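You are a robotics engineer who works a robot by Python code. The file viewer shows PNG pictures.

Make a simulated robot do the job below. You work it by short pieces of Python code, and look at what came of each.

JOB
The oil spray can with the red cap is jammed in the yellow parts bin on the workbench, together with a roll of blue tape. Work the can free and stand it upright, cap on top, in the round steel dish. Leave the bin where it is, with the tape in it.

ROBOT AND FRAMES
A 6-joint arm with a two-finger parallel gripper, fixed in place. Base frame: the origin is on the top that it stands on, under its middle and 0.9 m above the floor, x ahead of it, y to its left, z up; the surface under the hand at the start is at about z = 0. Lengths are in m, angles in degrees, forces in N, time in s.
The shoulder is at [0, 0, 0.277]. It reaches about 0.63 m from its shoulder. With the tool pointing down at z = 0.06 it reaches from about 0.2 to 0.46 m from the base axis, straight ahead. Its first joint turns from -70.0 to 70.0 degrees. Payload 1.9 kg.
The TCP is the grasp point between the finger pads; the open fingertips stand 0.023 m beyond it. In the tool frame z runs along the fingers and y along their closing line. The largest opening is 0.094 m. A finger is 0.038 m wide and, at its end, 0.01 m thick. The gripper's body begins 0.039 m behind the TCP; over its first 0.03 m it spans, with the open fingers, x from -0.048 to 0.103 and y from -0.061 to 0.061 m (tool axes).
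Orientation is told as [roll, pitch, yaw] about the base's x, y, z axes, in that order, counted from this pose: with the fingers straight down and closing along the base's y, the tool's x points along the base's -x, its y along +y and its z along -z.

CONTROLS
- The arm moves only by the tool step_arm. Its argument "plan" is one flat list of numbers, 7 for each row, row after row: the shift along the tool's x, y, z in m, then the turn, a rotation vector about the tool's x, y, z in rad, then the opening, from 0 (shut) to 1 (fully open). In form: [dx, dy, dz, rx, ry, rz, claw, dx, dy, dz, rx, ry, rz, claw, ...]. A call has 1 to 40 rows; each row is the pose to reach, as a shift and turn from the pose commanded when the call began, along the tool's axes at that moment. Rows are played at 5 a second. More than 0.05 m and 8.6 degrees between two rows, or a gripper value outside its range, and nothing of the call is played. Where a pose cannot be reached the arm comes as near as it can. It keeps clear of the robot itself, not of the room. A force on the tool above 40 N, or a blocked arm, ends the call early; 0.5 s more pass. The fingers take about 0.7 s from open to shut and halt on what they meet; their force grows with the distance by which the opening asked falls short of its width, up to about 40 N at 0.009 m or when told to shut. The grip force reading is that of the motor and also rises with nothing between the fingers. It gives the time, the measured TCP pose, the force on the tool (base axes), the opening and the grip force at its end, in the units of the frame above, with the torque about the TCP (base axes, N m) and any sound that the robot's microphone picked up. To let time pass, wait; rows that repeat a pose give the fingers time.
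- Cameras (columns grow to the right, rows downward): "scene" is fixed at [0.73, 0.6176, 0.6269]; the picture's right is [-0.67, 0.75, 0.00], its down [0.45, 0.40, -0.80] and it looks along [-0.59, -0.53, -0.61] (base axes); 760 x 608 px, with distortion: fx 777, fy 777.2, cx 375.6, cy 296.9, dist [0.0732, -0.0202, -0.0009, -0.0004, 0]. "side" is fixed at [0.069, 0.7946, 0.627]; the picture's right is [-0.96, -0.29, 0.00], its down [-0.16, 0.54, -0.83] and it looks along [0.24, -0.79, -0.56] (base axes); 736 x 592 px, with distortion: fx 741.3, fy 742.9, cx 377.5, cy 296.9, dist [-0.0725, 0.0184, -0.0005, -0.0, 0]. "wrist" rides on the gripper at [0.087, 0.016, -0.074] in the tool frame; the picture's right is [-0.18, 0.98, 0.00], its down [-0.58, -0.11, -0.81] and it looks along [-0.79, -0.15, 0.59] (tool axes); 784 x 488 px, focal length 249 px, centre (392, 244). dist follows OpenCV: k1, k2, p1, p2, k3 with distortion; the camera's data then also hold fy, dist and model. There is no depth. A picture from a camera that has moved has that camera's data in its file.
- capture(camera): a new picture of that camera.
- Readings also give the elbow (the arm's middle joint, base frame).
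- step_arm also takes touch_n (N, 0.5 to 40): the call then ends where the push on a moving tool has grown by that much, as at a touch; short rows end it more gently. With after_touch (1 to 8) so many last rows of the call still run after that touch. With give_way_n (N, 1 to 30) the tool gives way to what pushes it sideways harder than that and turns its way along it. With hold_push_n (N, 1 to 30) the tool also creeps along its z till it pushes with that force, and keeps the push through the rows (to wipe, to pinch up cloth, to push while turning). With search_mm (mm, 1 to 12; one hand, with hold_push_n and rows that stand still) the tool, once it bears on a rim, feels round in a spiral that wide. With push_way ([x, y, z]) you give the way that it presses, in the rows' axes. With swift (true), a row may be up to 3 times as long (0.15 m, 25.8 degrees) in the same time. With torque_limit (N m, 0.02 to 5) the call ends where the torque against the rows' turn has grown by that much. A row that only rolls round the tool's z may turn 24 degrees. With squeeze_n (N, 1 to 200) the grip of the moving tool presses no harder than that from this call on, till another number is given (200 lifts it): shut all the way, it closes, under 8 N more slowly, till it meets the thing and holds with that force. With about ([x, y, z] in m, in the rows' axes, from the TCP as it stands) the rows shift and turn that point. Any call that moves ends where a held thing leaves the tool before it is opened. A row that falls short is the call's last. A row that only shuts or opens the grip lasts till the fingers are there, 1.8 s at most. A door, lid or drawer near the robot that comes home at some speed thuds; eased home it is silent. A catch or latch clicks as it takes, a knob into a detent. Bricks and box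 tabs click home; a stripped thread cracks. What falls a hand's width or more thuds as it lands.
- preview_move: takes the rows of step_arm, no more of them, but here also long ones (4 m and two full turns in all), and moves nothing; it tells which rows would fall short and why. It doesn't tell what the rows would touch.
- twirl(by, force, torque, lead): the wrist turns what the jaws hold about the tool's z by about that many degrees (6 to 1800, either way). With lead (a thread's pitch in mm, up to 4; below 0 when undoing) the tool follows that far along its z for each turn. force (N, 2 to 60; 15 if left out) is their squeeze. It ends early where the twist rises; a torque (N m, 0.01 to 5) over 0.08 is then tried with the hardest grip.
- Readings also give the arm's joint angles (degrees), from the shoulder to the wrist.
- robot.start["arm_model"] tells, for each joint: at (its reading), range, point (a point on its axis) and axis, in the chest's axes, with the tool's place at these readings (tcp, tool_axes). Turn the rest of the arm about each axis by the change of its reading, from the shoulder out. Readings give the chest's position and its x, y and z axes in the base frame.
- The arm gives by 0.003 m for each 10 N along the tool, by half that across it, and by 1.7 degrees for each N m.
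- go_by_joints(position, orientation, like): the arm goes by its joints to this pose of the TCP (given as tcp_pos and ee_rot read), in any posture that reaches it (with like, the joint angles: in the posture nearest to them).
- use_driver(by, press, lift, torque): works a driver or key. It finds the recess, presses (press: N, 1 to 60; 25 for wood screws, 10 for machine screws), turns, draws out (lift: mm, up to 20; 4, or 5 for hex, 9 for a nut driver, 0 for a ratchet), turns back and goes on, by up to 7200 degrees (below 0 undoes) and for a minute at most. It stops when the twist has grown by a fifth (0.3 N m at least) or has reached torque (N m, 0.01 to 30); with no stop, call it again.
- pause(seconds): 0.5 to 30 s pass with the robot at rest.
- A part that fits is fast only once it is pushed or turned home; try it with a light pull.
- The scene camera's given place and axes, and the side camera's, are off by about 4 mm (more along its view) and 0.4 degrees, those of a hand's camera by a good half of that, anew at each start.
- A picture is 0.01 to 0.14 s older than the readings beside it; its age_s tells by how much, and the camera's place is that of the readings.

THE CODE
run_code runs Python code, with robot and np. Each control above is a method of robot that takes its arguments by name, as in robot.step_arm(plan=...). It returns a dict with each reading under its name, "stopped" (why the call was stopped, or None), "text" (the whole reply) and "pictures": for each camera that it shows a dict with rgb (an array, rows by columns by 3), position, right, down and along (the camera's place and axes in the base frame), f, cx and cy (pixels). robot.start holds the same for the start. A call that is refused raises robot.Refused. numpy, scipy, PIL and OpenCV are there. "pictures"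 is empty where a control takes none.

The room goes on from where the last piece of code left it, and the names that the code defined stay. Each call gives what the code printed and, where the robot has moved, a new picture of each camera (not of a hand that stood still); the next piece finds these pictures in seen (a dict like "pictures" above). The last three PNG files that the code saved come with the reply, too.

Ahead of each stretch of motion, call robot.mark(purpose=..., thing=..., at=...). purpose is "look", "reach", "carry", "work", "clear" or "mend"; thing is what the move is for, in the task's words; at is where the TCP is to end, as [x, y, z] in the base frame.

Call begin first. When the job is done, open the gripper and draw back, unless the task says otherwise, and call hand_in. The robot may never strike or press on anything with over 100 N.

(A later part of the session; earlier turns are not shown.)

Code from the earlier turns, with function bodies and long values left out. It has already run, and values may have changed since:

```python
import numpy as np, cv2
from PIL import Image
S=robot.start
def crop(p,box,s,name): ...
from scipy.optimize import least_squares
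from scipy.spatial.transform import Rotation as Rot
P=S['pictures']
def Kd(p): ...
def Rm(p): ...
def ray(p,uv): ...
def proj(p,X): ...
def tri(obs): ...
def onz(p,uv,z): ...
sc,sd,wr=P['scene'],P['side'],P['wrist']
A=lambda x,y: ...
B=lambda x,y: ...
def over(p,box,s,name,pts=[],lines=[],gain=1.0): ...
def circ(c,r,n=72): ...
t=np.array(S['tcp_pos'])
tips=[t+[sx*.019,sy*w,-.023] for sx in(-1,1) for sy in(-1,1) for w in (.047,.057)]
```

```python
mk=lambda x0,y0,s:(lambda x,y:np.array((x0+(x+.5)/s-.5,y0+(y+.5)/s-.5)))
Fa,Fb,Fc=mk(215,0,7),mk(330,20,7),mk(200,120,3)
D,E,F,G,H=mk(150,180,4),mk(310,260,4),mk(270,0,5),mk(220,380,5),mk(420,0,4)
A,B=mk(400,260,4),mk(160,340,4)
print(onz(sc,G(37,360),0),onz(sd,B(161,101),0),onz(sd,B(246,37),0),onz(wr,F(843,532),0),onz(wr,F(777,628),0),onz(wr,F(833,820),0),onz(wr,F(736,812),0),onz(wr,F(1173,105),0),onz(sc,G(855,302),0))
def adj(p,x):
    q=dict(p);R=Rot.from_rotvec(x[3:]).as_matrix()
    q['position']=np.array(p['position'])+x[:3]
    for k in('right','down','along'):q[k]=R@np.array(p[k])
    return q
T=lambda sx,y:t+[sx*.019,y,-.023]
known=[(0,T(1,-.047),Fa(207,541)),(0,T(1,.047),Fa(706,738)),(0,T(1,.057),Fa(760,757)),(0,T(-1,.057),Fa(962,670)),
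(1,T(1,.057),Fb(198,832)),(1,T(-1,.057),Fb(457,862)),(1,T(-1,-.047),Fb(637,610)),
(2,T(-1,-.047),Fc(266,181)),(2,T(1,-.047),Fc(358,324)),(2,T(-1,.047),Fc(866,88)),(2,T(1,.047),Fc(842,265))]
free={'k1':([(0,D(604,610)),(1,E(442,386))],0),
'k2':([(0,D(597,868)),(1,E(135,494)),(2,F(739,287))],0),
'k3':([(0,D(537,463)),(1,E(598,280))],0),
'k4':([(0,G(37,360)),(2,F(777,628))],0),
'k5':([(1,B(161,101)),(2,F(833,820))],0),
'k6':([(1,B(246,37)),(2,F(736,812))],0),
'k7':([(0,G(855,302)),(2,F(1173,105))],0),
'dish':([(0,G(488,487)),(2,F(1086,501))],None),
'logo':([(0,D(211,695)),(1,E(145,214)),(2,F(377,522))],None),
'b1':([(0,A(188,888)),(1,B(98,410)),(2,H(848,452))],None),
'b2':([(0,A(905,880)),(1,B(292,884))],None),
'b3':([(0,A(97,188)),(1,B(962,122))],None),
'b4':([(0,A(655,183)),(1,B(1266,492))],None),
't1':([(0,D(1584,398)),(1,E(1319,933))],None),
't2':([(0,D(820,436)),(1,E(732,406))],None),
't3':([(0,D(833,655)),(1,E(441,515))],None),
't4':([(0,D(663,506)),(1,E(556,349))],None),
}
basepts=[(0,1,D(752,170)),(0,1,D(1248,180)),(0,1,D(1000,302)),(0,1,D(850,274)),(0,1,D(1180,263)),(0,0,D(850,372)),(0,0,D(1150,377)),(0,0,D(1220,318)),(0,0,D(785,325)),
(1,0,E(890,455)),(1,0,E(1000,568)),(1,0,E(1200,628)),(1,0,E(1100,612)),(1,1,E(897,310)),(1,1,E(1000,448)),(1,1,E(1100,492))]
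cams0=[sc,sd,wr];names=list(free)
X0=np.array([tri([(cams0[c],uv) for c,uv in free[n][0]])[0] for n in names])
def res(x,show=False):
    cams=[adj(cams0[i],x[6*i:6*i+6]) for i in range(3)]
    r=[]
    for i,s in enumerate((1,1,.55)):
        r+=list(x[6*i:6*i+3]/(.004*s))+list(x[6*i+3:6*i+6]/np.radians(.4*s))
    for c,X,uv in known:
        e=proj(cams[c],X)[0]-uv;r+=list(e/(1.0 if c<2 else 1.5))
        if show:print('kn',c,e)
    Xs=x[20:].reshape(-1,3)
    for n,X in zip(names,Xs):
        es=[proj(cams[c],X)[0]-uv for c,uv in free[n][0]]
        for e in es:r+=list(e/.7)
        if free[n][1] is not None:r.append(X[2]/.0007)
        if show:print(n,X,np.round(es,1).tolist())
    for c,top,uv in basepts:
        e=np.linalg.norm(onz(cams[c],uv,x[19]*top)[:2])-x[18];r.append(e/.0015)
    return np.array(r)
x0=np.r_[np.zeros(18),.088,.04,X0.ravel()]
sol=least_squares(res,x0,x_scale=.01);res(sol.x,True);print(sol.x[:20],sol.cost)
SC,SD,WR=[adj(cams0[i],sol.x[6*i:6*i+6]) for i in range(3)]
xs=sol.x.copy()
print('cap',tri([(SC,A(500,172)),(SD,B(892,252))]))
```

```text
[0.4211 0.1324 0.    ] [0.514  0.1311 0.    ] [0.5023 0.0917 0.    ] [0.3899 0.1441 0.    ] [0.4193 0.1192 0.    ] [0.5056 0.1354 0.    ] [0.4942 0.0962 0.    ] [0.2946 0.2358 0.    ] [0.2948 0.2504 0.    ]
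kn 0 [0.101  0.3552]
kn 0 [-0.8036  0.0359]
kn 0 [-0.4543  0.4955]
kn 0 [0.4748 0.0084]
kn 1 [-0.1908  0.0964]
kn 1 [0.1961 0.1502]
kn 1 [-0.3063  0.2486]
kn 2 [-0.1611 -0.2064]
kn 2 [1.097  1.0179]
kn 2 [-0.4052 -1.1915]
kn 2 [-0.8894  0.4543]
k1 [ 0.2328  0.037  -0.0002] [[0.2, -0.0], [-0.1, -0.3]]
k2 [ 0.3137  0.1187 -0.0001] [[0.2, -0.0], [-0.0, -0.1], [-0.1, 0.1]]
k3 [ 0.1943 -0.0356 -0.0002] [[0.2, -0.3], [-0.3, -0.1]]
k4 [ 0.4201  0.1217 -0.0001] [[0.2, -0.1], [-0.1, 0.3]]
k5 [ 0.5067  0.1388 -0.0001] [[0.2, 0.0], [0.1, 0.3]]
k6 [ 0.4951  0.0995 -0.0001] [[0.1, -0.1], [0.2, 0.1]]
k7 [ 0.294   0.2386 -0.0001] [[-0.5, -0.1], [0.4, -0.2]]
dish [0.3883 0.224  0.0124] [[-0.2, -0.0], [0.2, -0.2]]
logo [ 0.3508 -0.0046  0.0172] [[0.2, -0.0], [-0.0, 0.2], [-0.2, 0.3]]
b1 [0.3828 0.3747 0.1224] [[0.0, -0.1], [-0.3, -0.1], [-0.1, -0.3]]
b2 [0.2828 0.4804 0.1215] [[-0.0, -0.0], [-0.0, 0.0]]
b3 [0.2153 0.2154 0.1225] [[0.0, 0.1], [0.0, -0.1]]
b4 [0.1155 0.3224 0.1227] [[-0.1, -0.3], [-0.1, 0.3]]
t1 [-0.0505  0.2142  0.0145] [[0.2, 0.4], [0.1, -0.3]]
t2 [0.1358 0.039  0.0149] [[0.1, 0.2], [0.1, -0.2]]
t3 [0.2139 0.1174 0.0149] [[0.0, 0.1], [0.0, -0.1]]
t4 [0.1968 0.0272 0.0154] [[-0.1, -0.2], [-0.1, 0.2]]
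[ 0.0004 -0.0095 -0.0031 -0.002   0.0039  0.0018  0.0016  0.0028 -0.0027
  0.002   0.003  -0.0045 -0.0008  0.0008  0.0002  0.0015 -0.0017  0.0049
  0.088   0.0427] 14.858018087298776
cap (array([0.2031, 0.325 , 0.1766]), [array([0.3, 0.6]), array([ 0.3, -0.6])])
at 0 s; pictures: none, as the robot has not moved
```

```python
# can silhouette points
sil=[(SC,A(361,190)),(SC,A(352,270)),(SC,A(336,400)),(SC,A(323,520)),(SC,A(309,640)),(SC,A(634,225)),(SC,A(620,300)),(SC,A(600,420)),(SC,A(577,550)),(SC,A(552,680)),
(SD,B(749,280)),(SD,B(752,380)),(SD,B(756,520)),(SD,B(762,660)),(SD,B(1036,280)),(SD,B(1032,380)),(SD,B(1027,490)),(SD,B(1023,570))]
def rc(x):
    c=np.array([x[0],x[1],.177]);a=np.array([x[2],x[3],1.]);a/=np.linalg.norm(a);r=[]
    for p,uv in sil:
        o,v=ray(p,uv);n=np.cross(v,a);r.append(abs((o-c)@n)/np.linalg.norm(n)-x[4])
    return np.array(r)*1000
s2=least_squares(rc,[.203,.325,0,0,.026]);print(s2.x,rc(s2.x))
cx,cy,ax,ay,cr=s2.x
cc=lambda z:(cx+ax*(z-.177),cy+ay*(z-.177),z)
def fitcirc(obs,x0):
    f=lambda x:np.array([np.linalg.norm(onz(p,uv,x[2])[:2]-x[:2])-x[3] for p,uv in obs])*1000
    s=least_squares(f,x0);return s.x,np.round(f(s.x),1)
tape=fitcirc([(SC,A(219,865)),(SC,A(260,775)),(SC,A(430,712)),(SC,A(600,765)),(SC,A(676,860)),(SD,B(318,810)),(SD,B(380,680)),(SD,B(560,610)),(SD,B(680,640)),(SD,B(745,695))],[.28,.39,.03,.05]);print('tape',tape)
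rim=fitcirc([(SC,G(95,420)),(SC,G(490,112)),(SC,G(866,400)),(SC,G(480,712)),(SC,G(200,630)),(SC,G(760,600)),(SD,B(116,290)),(SD,B(380,84)),(SD,B(200,135)),(SD,B(625,200)),(WR,F(866,570)),(WR,F(1200,250)),(WR,F(1374,430)),(WR,F(1060,752))],[.388,.224,.04,.07]);print('rim',rim)
flo=fitcirc([(SC,G(168,520)),(SC,G(500,252)),(SC,G(800,455)),(SC,G(280,328)),(SC,G(700,325)),(SD,B(170,330)),(SD,B(390,181)),(SD,B(250,222)),(SD,B(550,225)),(WR,F(1298,420)),(WR,F(1060,681)),(WR,F(1220,595))],[.388,.224,.01,.06]);print('floor',flo)
L=[circ(cc(z),cr) for z in(.003,.13,.177)]+[circ(q[0][:3],q[0][3]) for q in(tape,rim,flo)]
over(SC,(220,260,660,590),3,'a.png',lines=L,gain=1.4)
over(SD,(160,340,500,592),4,'b.png',lines=L,gain=1.4)
print('head', tri([(SC,(668,20)),(SD,(548,205))]), tri([(SC,(716,100)),(SD,(657,350))]))
```

```text
[0.2032 0.325  0.0018 0.0018 0.0321] [-0.1596 -0.1942  0.1087 -0.019   0.1326 -0.2239 -0.2803  0.1574  0.298
 -0.0983  0.0014  0.0606  0.2056 -0.123   0.0025  0.0949  0.0692 -0.0327]
tape (array([0.2744, 0.3783, 0.0288, 0.0556]), array([ 0.9, -0. ,  0.1,  1. , -0.4, -0.3, -0.1,  0.1, -0.7, -0.5]))
rim (array([0.388 , 0.2239, 0.0416, 0.0746]), array([-0.4,  0.3,  0.3,  0.9, -0. , -0. , -0.9, -0.7,  2.3, -0.2,  0. ,
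       -0. , -0.3, -1.3]))
floor (array([0.389 , 0.2244, 0.0124, 0.0624]), array([ 0.1,  1.4,  0.8, -0.2, -2.2, -1. , -0.4, -0.2,  0.5,  0.2,  0.4,
        0.7]))
head (array([0.0841, 0.3528, 0.409 ]), [array([1.1, 6.9]), array([ 2.3, -8.2])]) (array([-0.0003,  0.3801,  0.3249]), [array([0.5, 2. ]), array([ 0.9, -2.7])])
at 0 s; pictures: a.png, b.png
```

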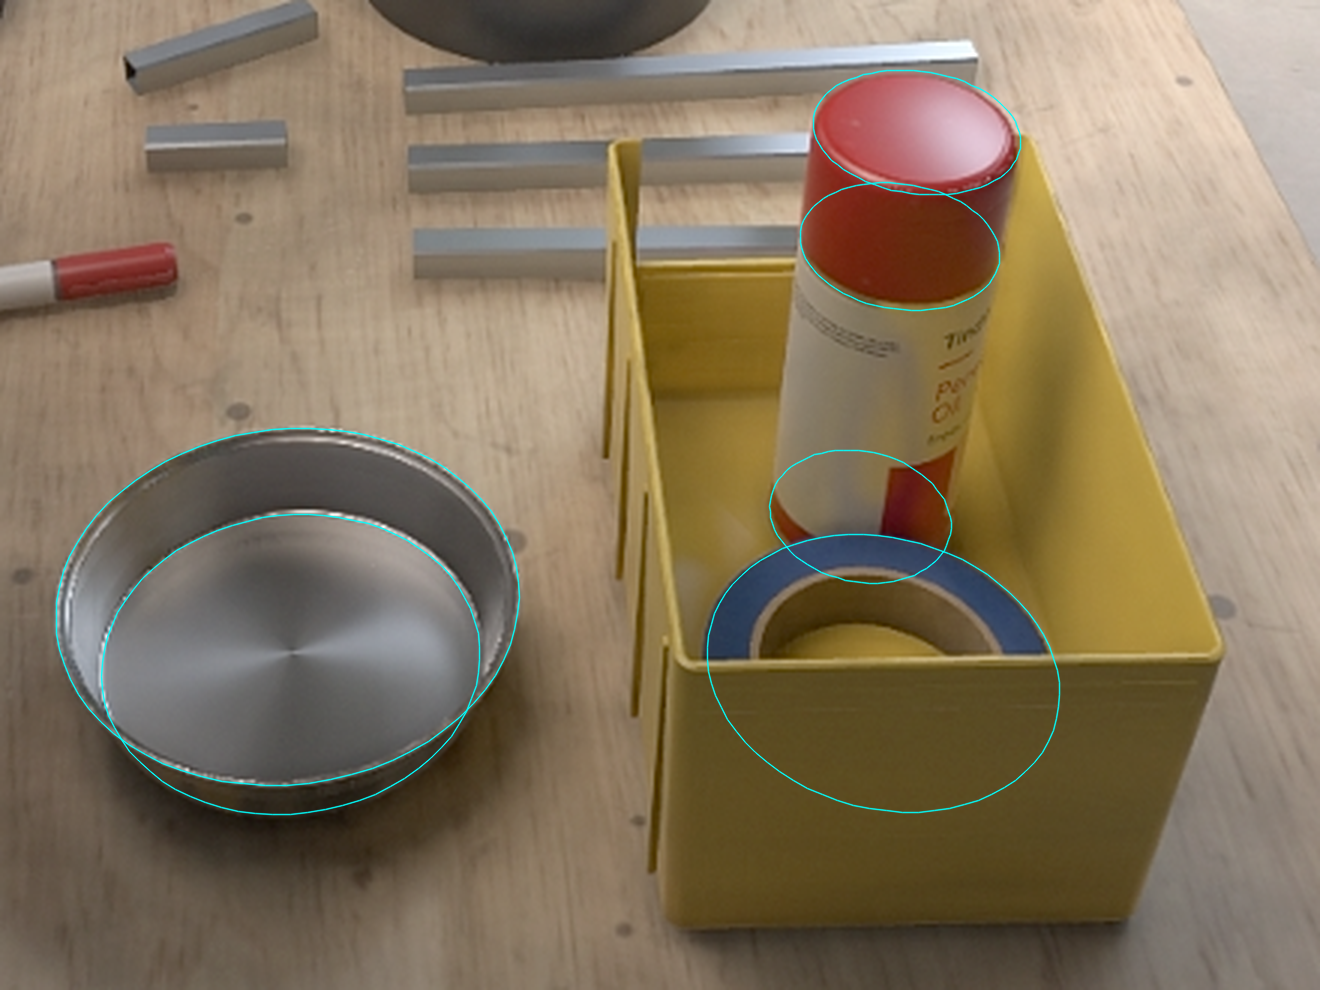

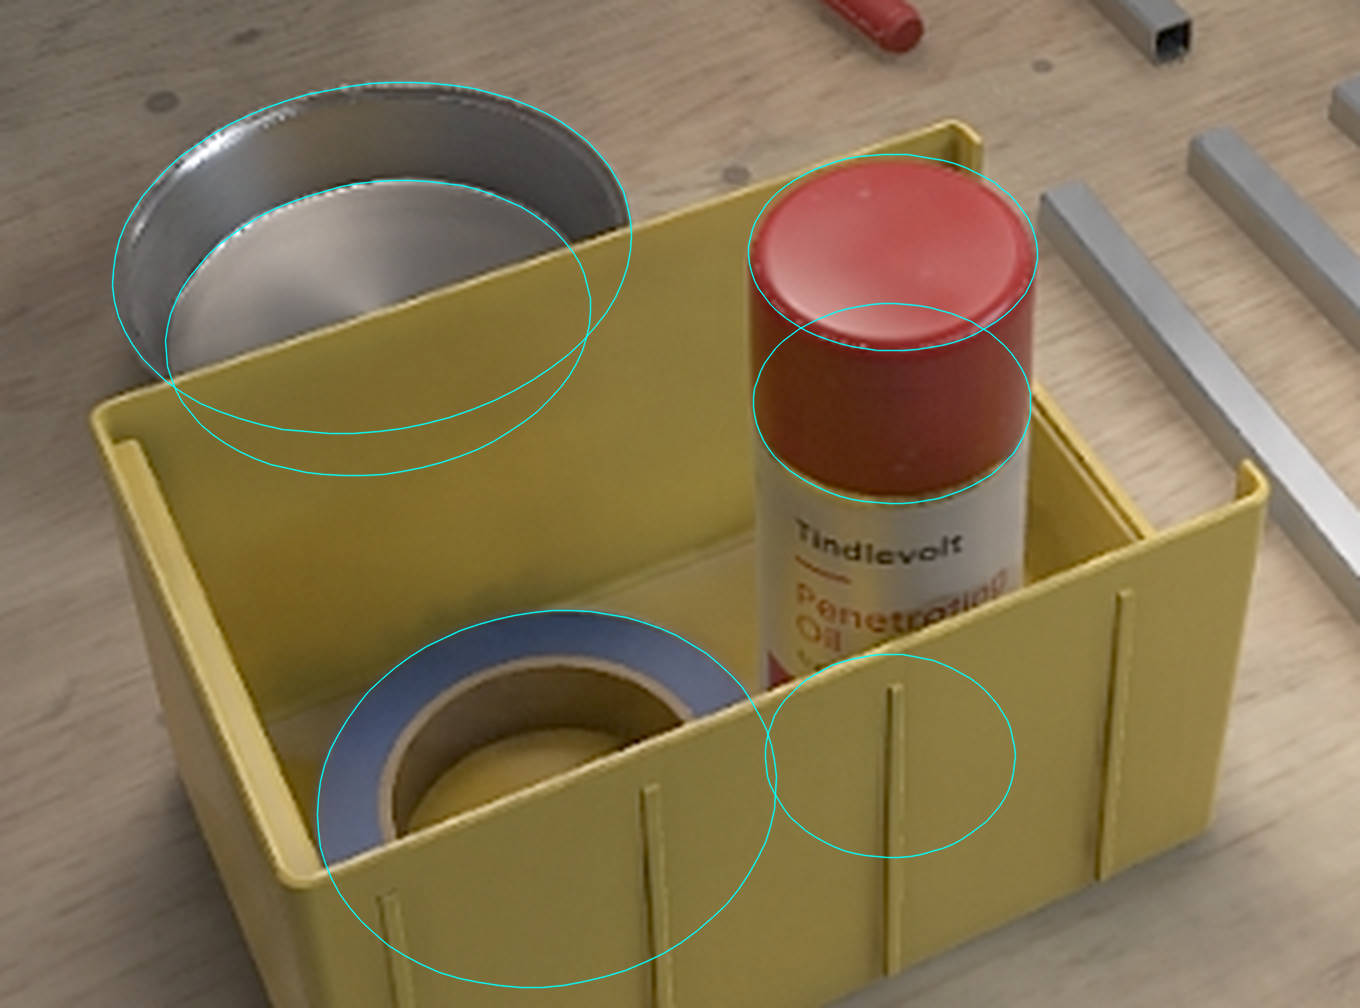

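```python
R0=np.diag([-1.,1,-1])
def RR(rpy): return Rot.from_euler('xyz',rpy,degrees=True).as_matrix()@R0
cur={'p':np.array(S['tcp_pos']),'R':RR(S['ee_rot'])}
def rows(poses):
    out=[]
    for p,R,c in poses:
        out+=list(cur['R'].T@(np.array(p)-cur['p']))+list(Rot.from_matrix(cur['R'].T@R).as_rotvec())+[c]
    return [float(v) for v in out]
def go(poses,**kw):
    r=robot.step_arm(plan=rows(poses),**kw)
    if r['stopped'] is None: cur['p'],cur['R']=np.array(poses[-1][0],float),poses[-1][1]
    else: cur['p'],cur['R']=np.array(r['tcp_pos']),RR(r['ee_rot'])
    print(r['text']);return r
CAN=np.array([.2031,.325]);DISH=np.array([.3883,.224])
Y=lambda y:RR([0,0,y])
pv=robot.preview_move(plan=rows([([*CAN,.225],Y(62),.9),([*CAN,.143],Y(62),.9),([*CAN,.287],Y(62),.9),([.32,.245,.283],Y(45),.9),([.378,.222,.21],Y(36),.9),([*DISH,.18],Y(34),.9),([*DISH,.15],Y(34),.9),([.385,.222,.2],Y(34),.9),([.36,.208,.25],Y(34),.9)]))
print(pv['text'])
def hand(p,R):
    L=[]
    for z in(-.039,-.09):
        L.append([np.array(p)+R@np.array(v) for v in [(-.048,-.061,z),(.025,-.061,z),(.103,0,z),(.103,.032,z),(.025,.061,z),(-.048,.061,z),(-.048,-.061,z)]])
    return L
L=hand([*CAN,.287],Y(62))+[circ((0,.38,.41),.1)]
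over(SC,(400,0,760,260),3,'a.png',lines=L,gain=1.6)
over(SD,(280,60,736,420),3,'b.png',lines=L,gain=1.6)
```

```text
every row is in reach
at 0 s; pictures: scene, wrist, side, a.png, b.png
```

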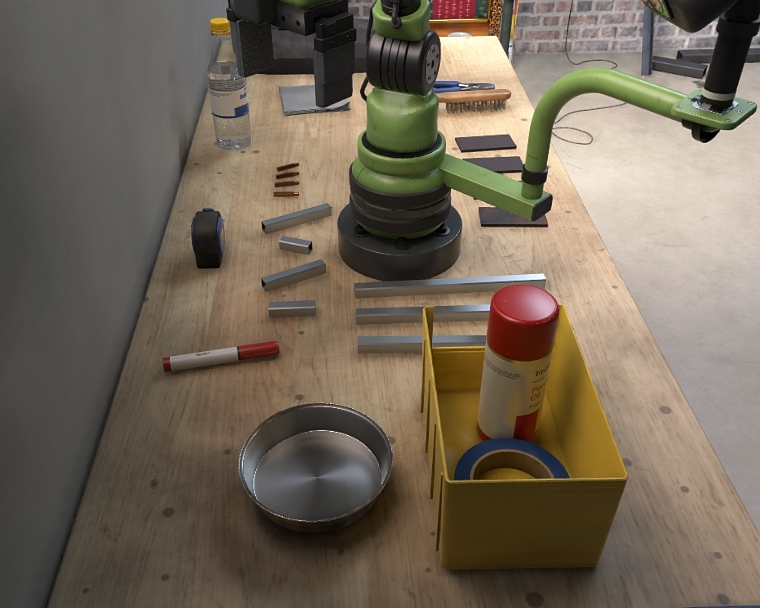

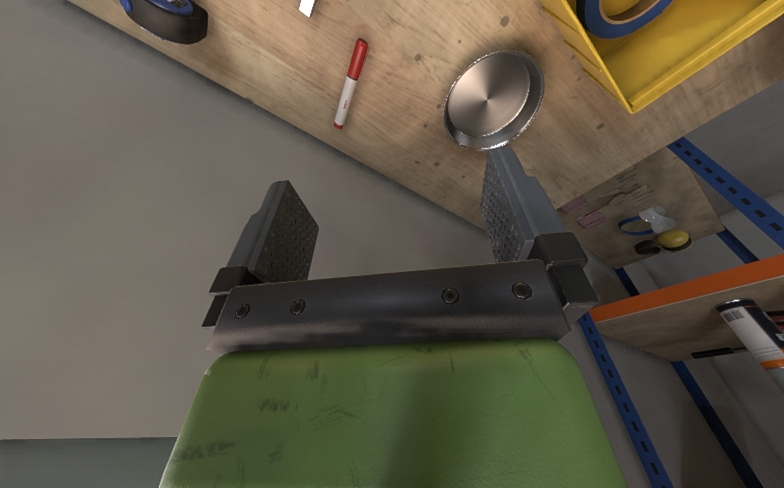

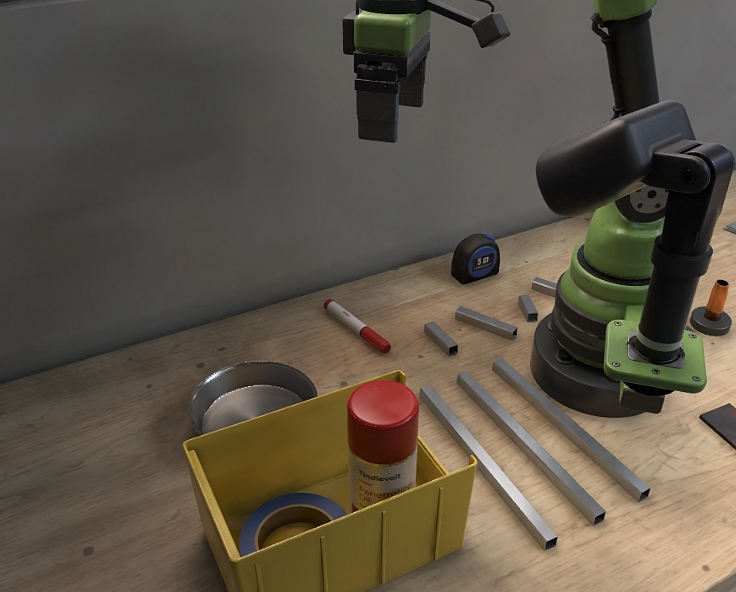

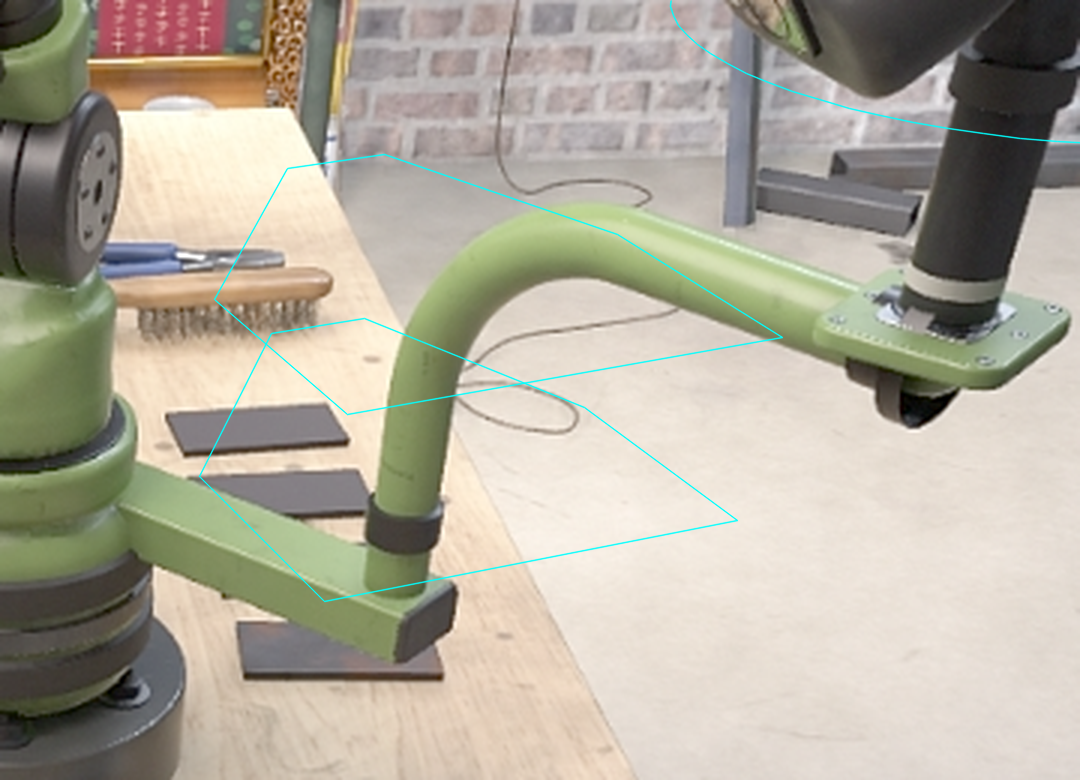

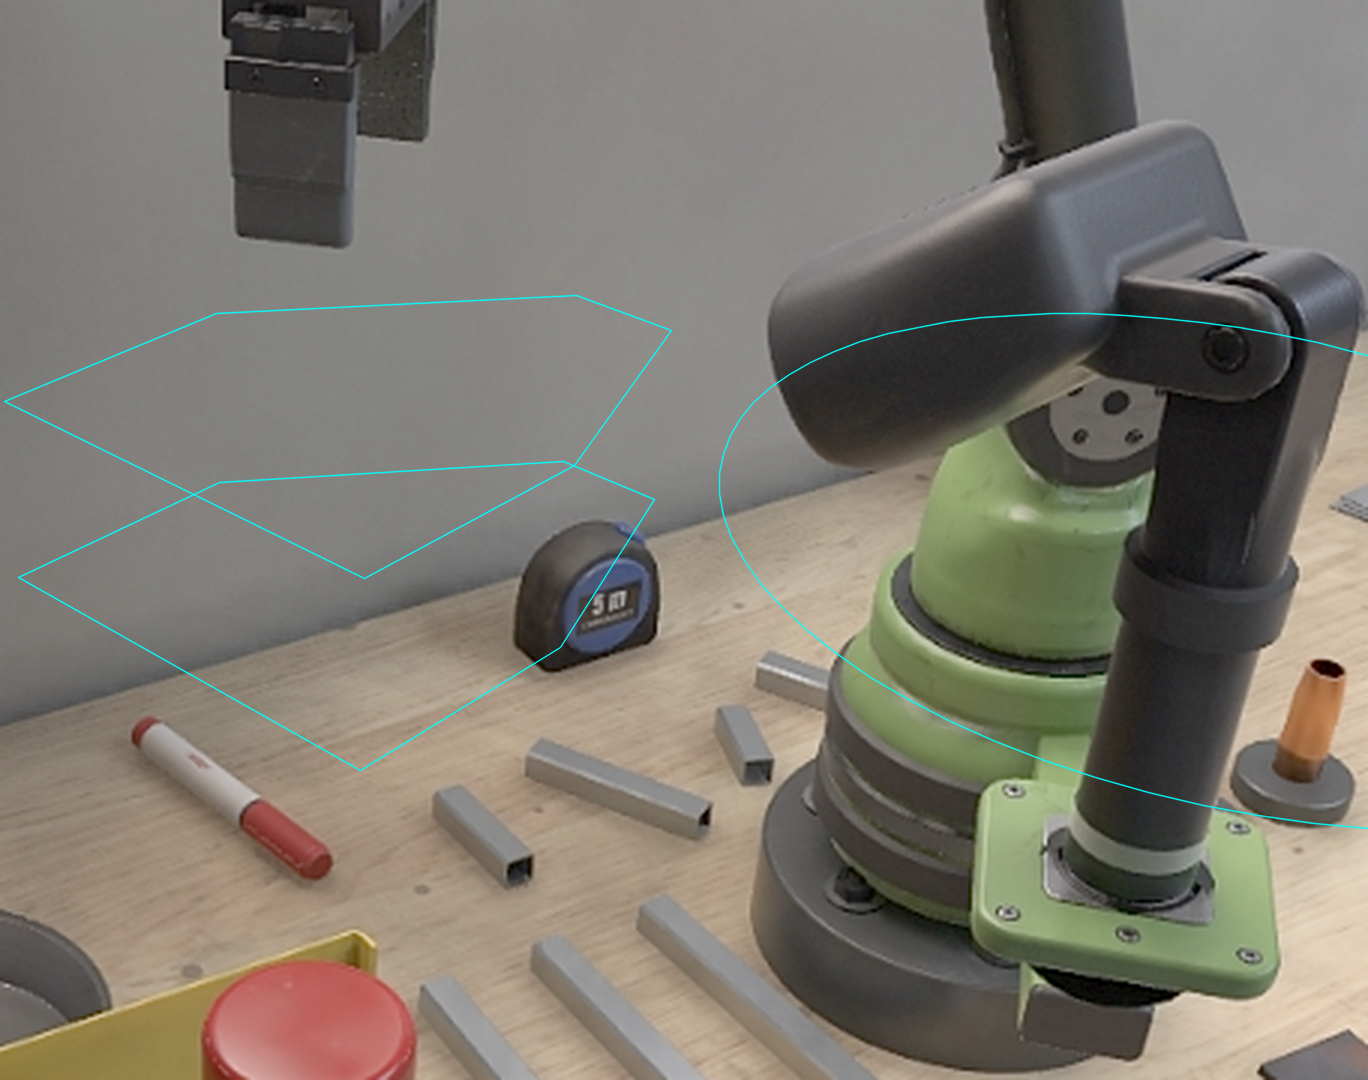

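```python
from math import comb
def bez(C,s):
    n=len(C)-1;return sum(comb(n,i)*s**i*(1-s)**(n-i)*np.array(c,float) for i,c in enumerate(C))
def along(C,n):
    ss=np.linspace(0,1,400);pts=np.array([bez(C,s) for s in ss]);d=np.r_[0,np.cumsum(np.linalg.norm(np.diff(pts,axis=0),axis=1))];d/=d[-1]
    u=np.arange(1,n+1)/n;u=u*u*(3-2*u)
    return [(bez(C,np.interp(x,d,ss)),x) for x in u]
YAW=56
C=[cur['p'],[.25,.2,.33],[*CAN,.28],[*CAN,.215]]
poses=[(p,Y(YAW*min(1,u/.95)),1-.15*u) for p,u in along(C,13)]
print(robot.preview_move(plan=rows(poses))['text'])
robot.mark(purpose='reach',thing='oil spray can',at=[*map(float,CAN),.143])
r=go(poses)
```

```text
every row is in reach
t: 3.1
tcp_pos: [0.2015, 0.3255, 0.2171]
ee_rot: [-0.2, 0.3, 56.3]
force: [0.0, -0.4, 0.8]
torque: [0.0, 0.02, -0.01]
width: 0.079
grasp_force: 0.1
joint angles: [-58.3, 42.4, 0.0, 74.0, -21.2, 75.2, -19.0]
elbow: [0.1034, 0.1619, 0.4524]
joints allow a turn about the tool's z of: [190.0, -150.0]
chest position: [-0.0007, -0.0003, 0.2768]
chest axes: [[1.0, 0.0, 0.0], [0.0, 1.0, 0.0], [0.0, 0.0, 1.0]]
at 3 s; pictures: scene, wrist, side
```

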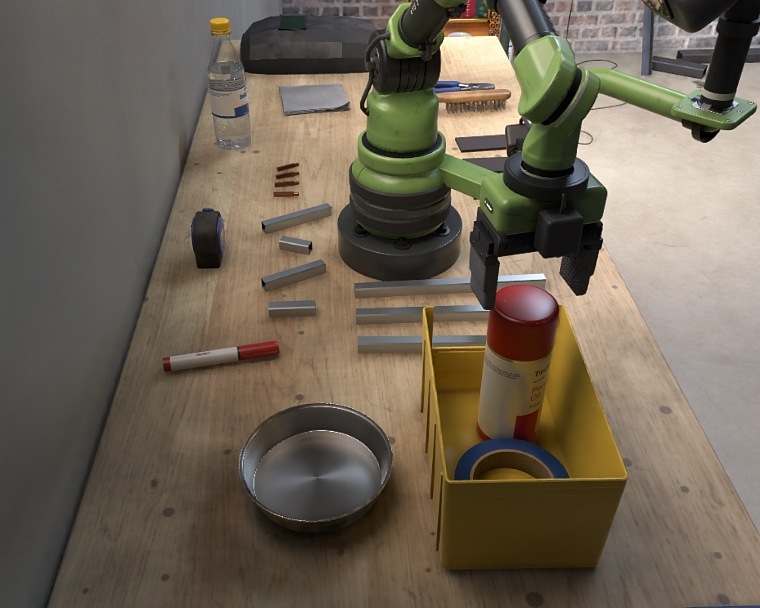

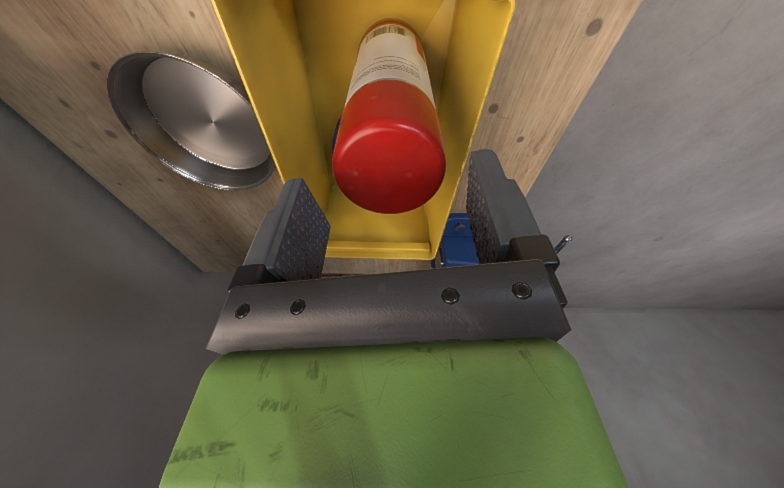

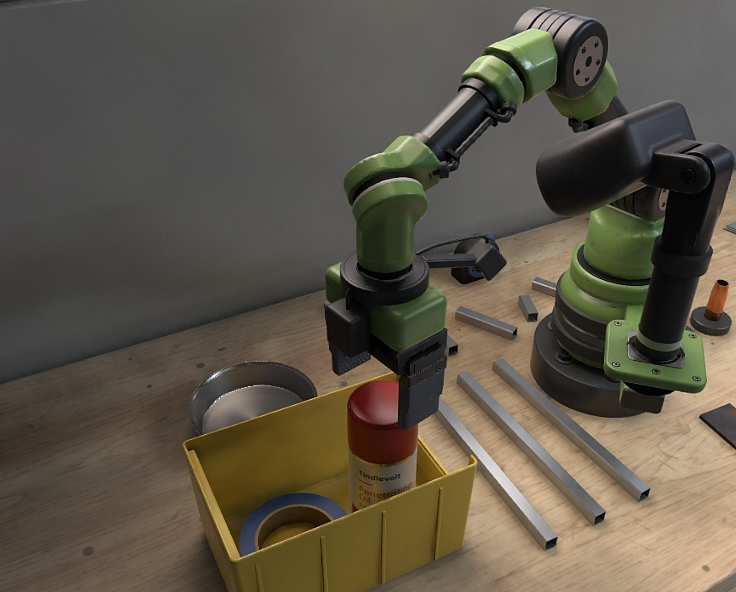

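```python
Rs=RR(S['ee_rot'])
def cams(pics,r):
    Q=RR(r['ee_rot'])@Rs.T
    return adj(pics['scene'],xs[:6]),adj(pics['side'],xs[6:12]),adj(pics['wrist'],np.r_[Q@xs[12:15],Q@xs[15:18]])
c1,c2,c3=cams(seen,r)
rr=robot.capture(camera='wrist');print(rr['text'])
def tipsof(r):
    R=RR(r['ee_rot']);return [np.array(r['tcp_pos'])+R@np.array([sx*.019,sy*(r['width']/2+w),.023]) for sx in(-1,1) for sy in(-1,1) for w in (0,.01)]
rq=rr if 'tcp_pos' in rr else r
L=[circ((*CAN,z),.032) for z in(.003,.133,.177)]+[circ((*DISH,.0416),.0746)]
binpts=[xs[20:].reshape(-1,3)[names.index(n)] for n in('b1','b2','b3','b4')]
over(c1,(440,190,640,400),5,'a.png',tipsof(rq),L,1.5)
over(c2,(300,300,500,500),5,'b.png',tipsof(rq),L,1.5)
over(c3,(90,0,590,300),3,'c.png',tipsof(rq)+binpts[:2],L,1.2)
```

```text
taken
at 3 s; pictures: a.png, b.png, c.png
```

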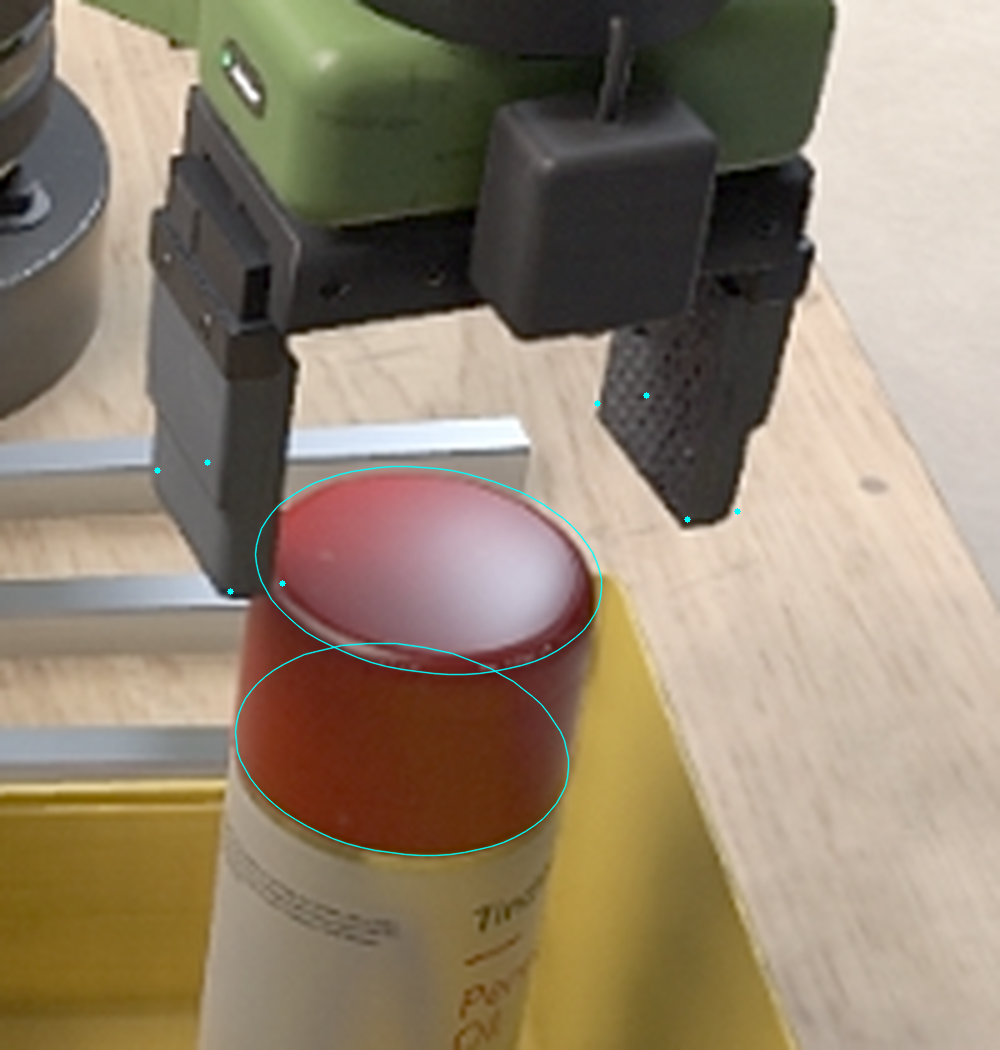

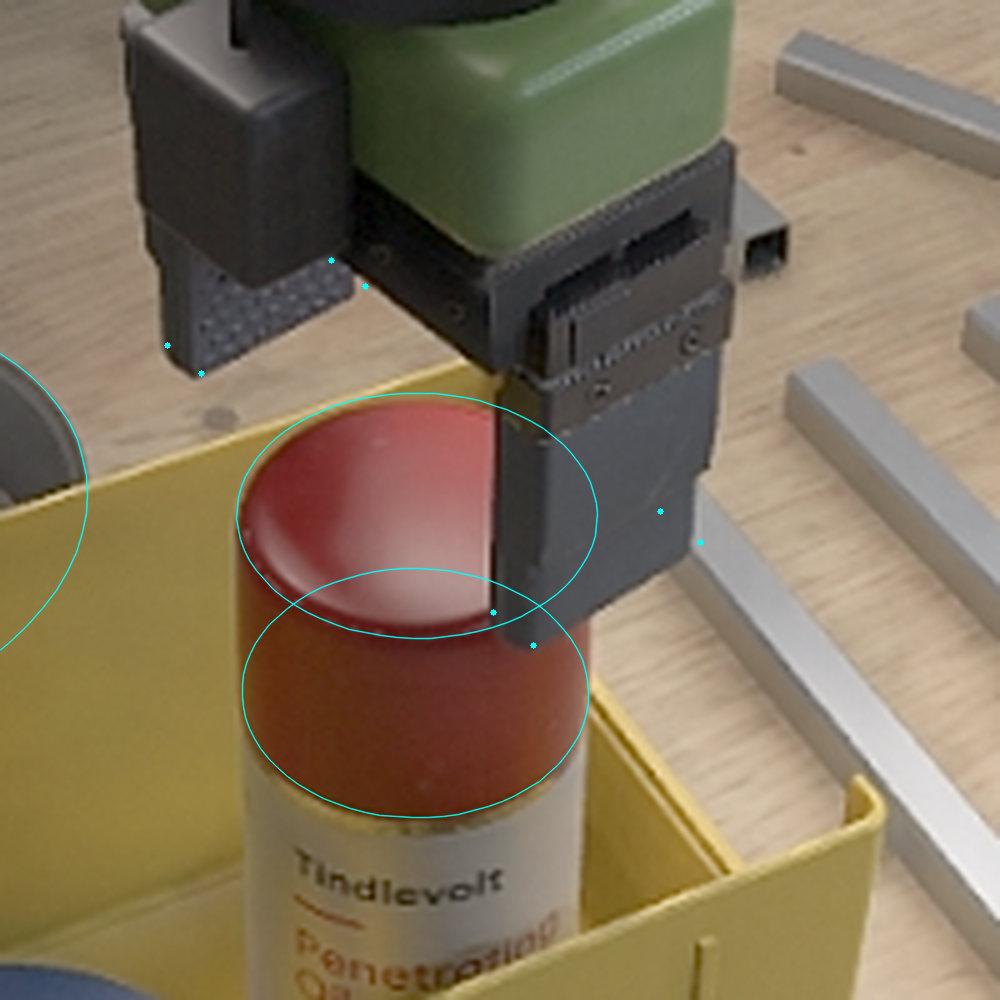

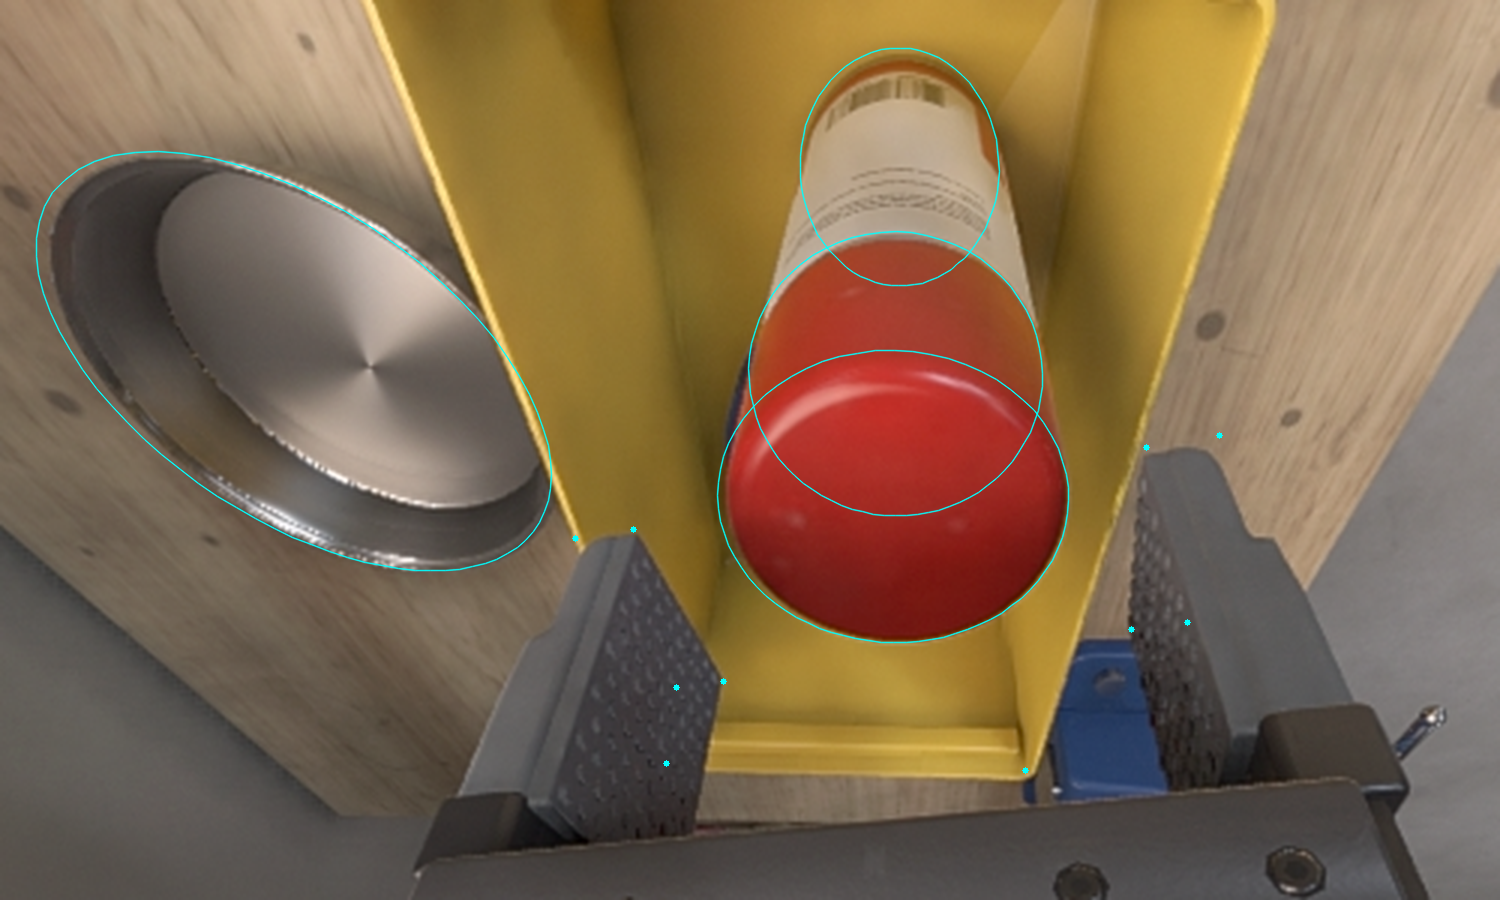

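```python
G0=np.array([CAN[0]+.0008,CAN[1],.142])
robot.mark(purpose='reach',thing='oil spray can',at=[float(v) for v in G0])
poses=[(p,Y(YAW),.85) for p,u in along([cur['p'],G0],7)]
r=go(poses)
if r['stopped'] is None and np.linalg.norm(r['force'])<3:
    r=go([(G0,Y(YAW),0.)],squeeze_n=32)
```

```text
t: 4.9
tcp_pos: [0.2027, 0.3249, 0.1427]
ee_rot: [-0.2, 0.3, 56.2]
force: [-0.6, 0.1, 0.2]
torque: [0.01, 0.01, 0.02]
width: 0.079
grasp_force: 0.0
joint angles: [-58.1, 50.3, 0.0, 80.1, -15.7, 58.2, -13.6]
elbow: [0.1145, 0.1833, 0.4279]
joints allow a turn about the tool's z of: [180.0, -160.0]
chest position: [-0.0007, -0.0003, 0.2768]
chest axes: [[1.0, 0.0, 0.0], [0.0, 1.0, 0.0], [0.0, 0.0, 1.0]]
t: 5.9
tcp_pos: [0.2027, 0.3249, 0.1424]
ee_rot: [-0.3, 0.3, 56.2]
force: [0.1, 1.3, -0.1]
mean force: [-0.16, 0.36, -0.12]
torque: [-0.01, -0.04, -0.01]
width: 0.0653
grasp_force: 31.7
joint angles: [-58.1, 50.3, 0.0, 80.2, -15.8, 58.2, -13.5]
elbow: [0.1145, 0.1833, 0.4279]
joints allow a turn about the tool's z of: [180.0, -160.0]
chest position: [-0.0007, -0.0003, 0.2768]
chest axes: [[1.0, 0.0, 0.0], [0.0, 1.0, 0.0], [0.0, 0.0, 1.0]]
at 6 s; pictures: scene, wrist, side
```

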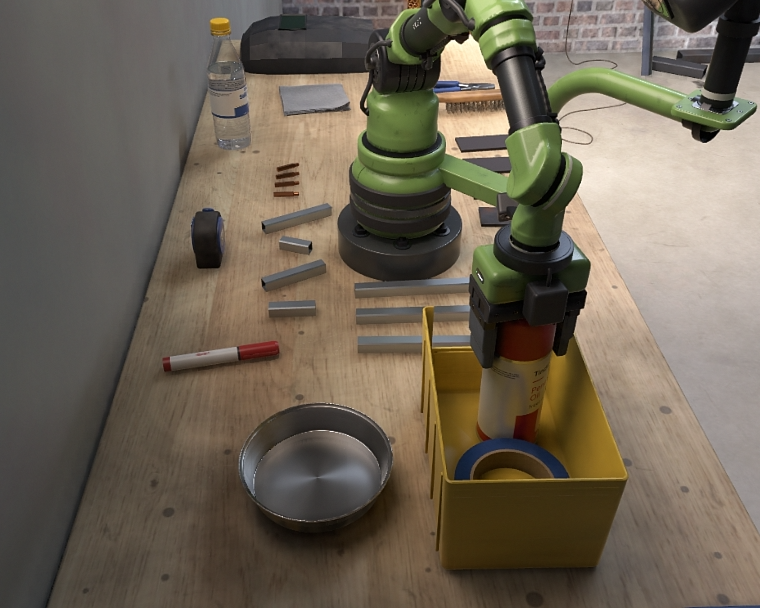

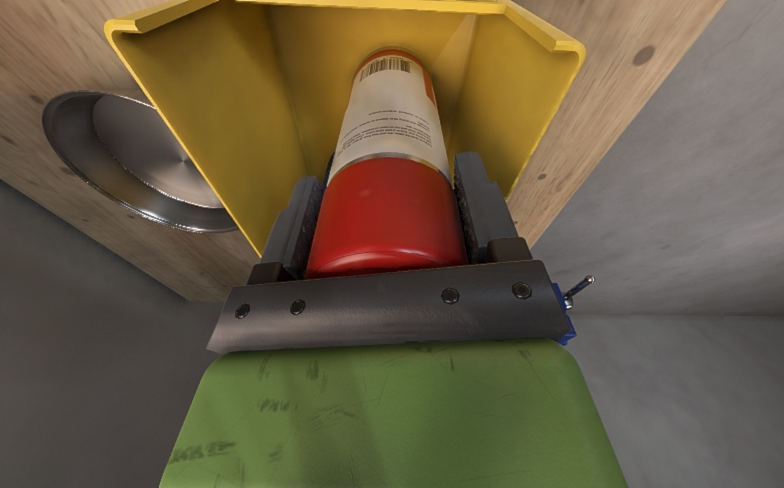

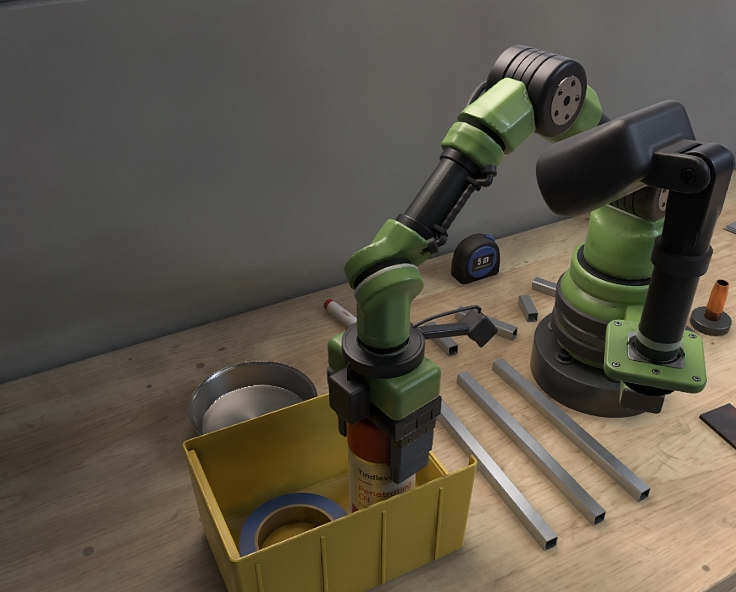

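```python
grip_pics=seen;grip_r=r
G1=G0+[-.004,-.004,.035]
robot.mark(purpose='work',thing='oil spray can',at=[float(v) for v in G1])
poses=[(G0+(G1-G0)*np.array([min(1,2*u),min(1,2*u),u]),Y(YAW),0.) for u in np.arange(1,8)/7]
r=go(poses,touch_n=9)
```

```text
t: 7.9
tcp_pos: [0.1985, 0.3201, 0.1792]
ee_rot: [-0.3, 0.3, 56.2]
force: [0.0, -0.2, -2.8]
torque: [0.0, 0.01, -0.03]
width: 0.0652
grasp_force: 31.1
joint angles: [-58.3, 44.7, 0.0, 80.5, -17.7, 64.5, -15.3]
elbow: [0.1042, 0.1695, 0.4443]
joints allow a turn about the tool's z of: [180.0, -150.0]
chest position: [-0.0007, -0.0003, 0.2768]
chest axes: [[1.0, 0.0, 0.0], [0.0, 1.0, 0.0], [0.0, 0.0, 1.0]]
at 8 s; pictures: scene, wrist, side
```

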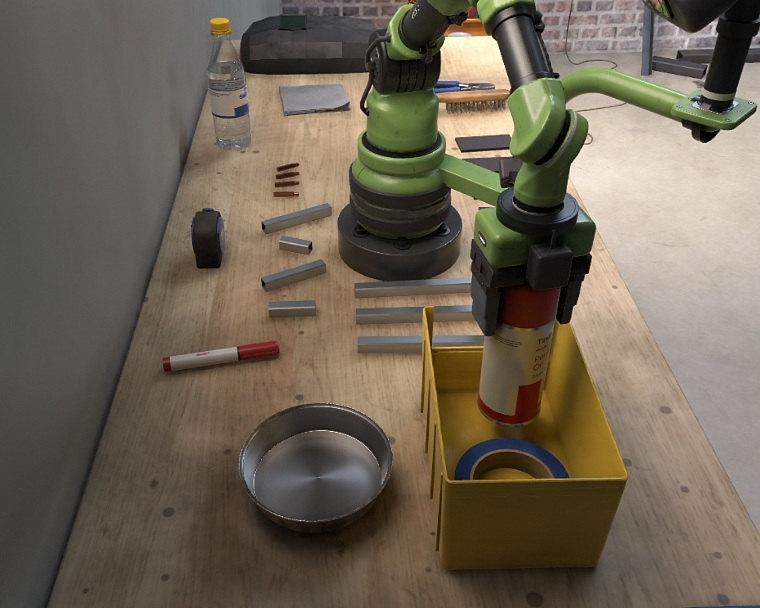

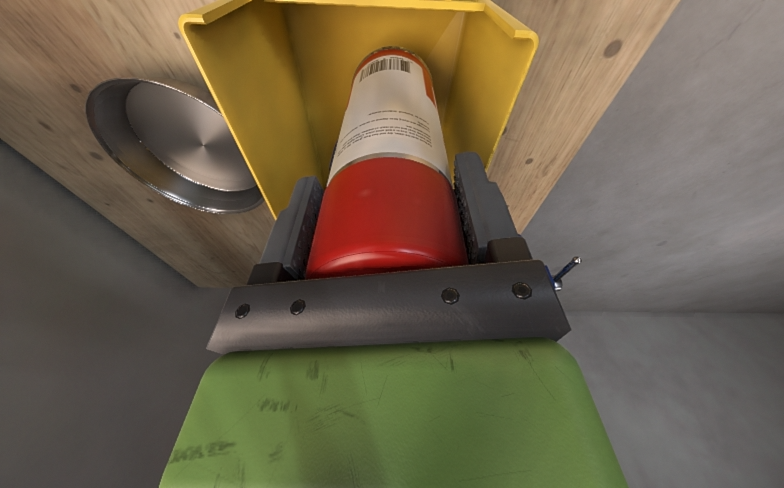

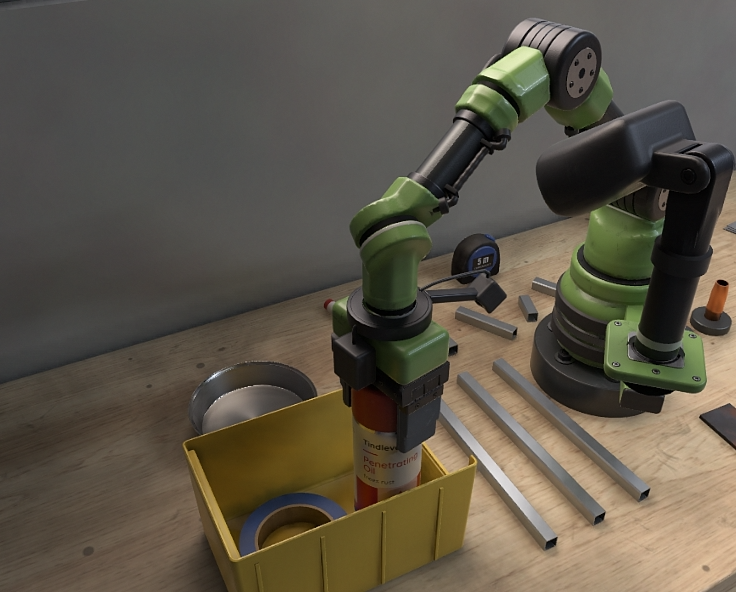

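```python
from scipy.interpolate import CubicSpline
U=np.array([.7246,.689,0]);V=np.array([-.689,.7246,0])
W=lambda u,v,z:u*U+v*V+[0,0,z]
def spl(wp,n):
    wp=np.array(wp,float);d=np.r_[0,np.cumsum(np.linalg.norm(np.diff(wp,axis=0),axis=1))];d/=d[-1]
    cs=CubicSpline(d,wp,bc_type='natural');u=np.arange(1,n+1)/n;u=u*u*(3-2*u)
    return [(cs(x),x) for x in u]
PL=np.array([DISH[0]-.0005,DISH[1],.165])
wp=[cur['p'],W(.366,.091,.24),W(.37,.06,.287),W(.38,.005,.298),W(.40,-.055,.282),W(.426,-.097,.215),PL]
poses=[(p,Y(YAW-22*np.clip((u-.15)/.75,0,1)),0.) for p,u in spl(wp,20)]
for p,_,_ in poses:print(round(p@V,3),round(p[2]-.14,3),round(np.linalg.norm(p[:2]-DISH),3))
pv=robot.preview_move(plan=rows(poses))['text'];print(pv)
if 'every row is in reach' in pv:
    robot.mark(purpose='carry',thing='oil spray can',at=[float(PL[0]),float(PL[1]),.152])
    r=go(poses)
```

```text
0.095 0.04 0.212
0.095 0.048 0.212
0.096 0.06 0.213
0.095 0.076 0.212
0.092 0.096 0.209
0.084 0.118 0.202
0.07 0.138 0.188
0.049 0.153 0.167
0.022 0.158 0.14
-0.007 0.157 0.112
-0.034 0.152 0.084
-0.057 0.141 0.06
-0.074 0.124 0.04
-0.087 0.103 0.026
-0.095 0.082 0.015
-0.1 0.063 0.009
-0.102 0.047 0.005
-0.104 0.035 0.003
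-0.105 0.028 0.001
-0.105 0.025 0.001
every row is in reach
t: 12.3
tcp_pos: [0.3872, 0.225, 0.1655]
ee_rot: [0.1, 0.1, 34.0]
force: [0.5, 0.3, -2.7]
torque: [-0.03, 0.0, 0.01]
width: 0.0652
grasp_force: 31.8
joint angles: [-30.0, 66.3, 0.0, 37.9, -26.7, 90.4, -30.9]
elbow: [0.2131, 0.123, 0.3576]
joints allow a turn about the tool's z of: [200.0, -140.0]
chest position: [-0.0007, -0.0003, 0.2768]
chest axes: [[1.0, 0.0, 0.0], [0.0, 1.0, 0.0], [0.0, 0.0, 1.0]]
at 12 s; pictures: scene, wrist, side
```

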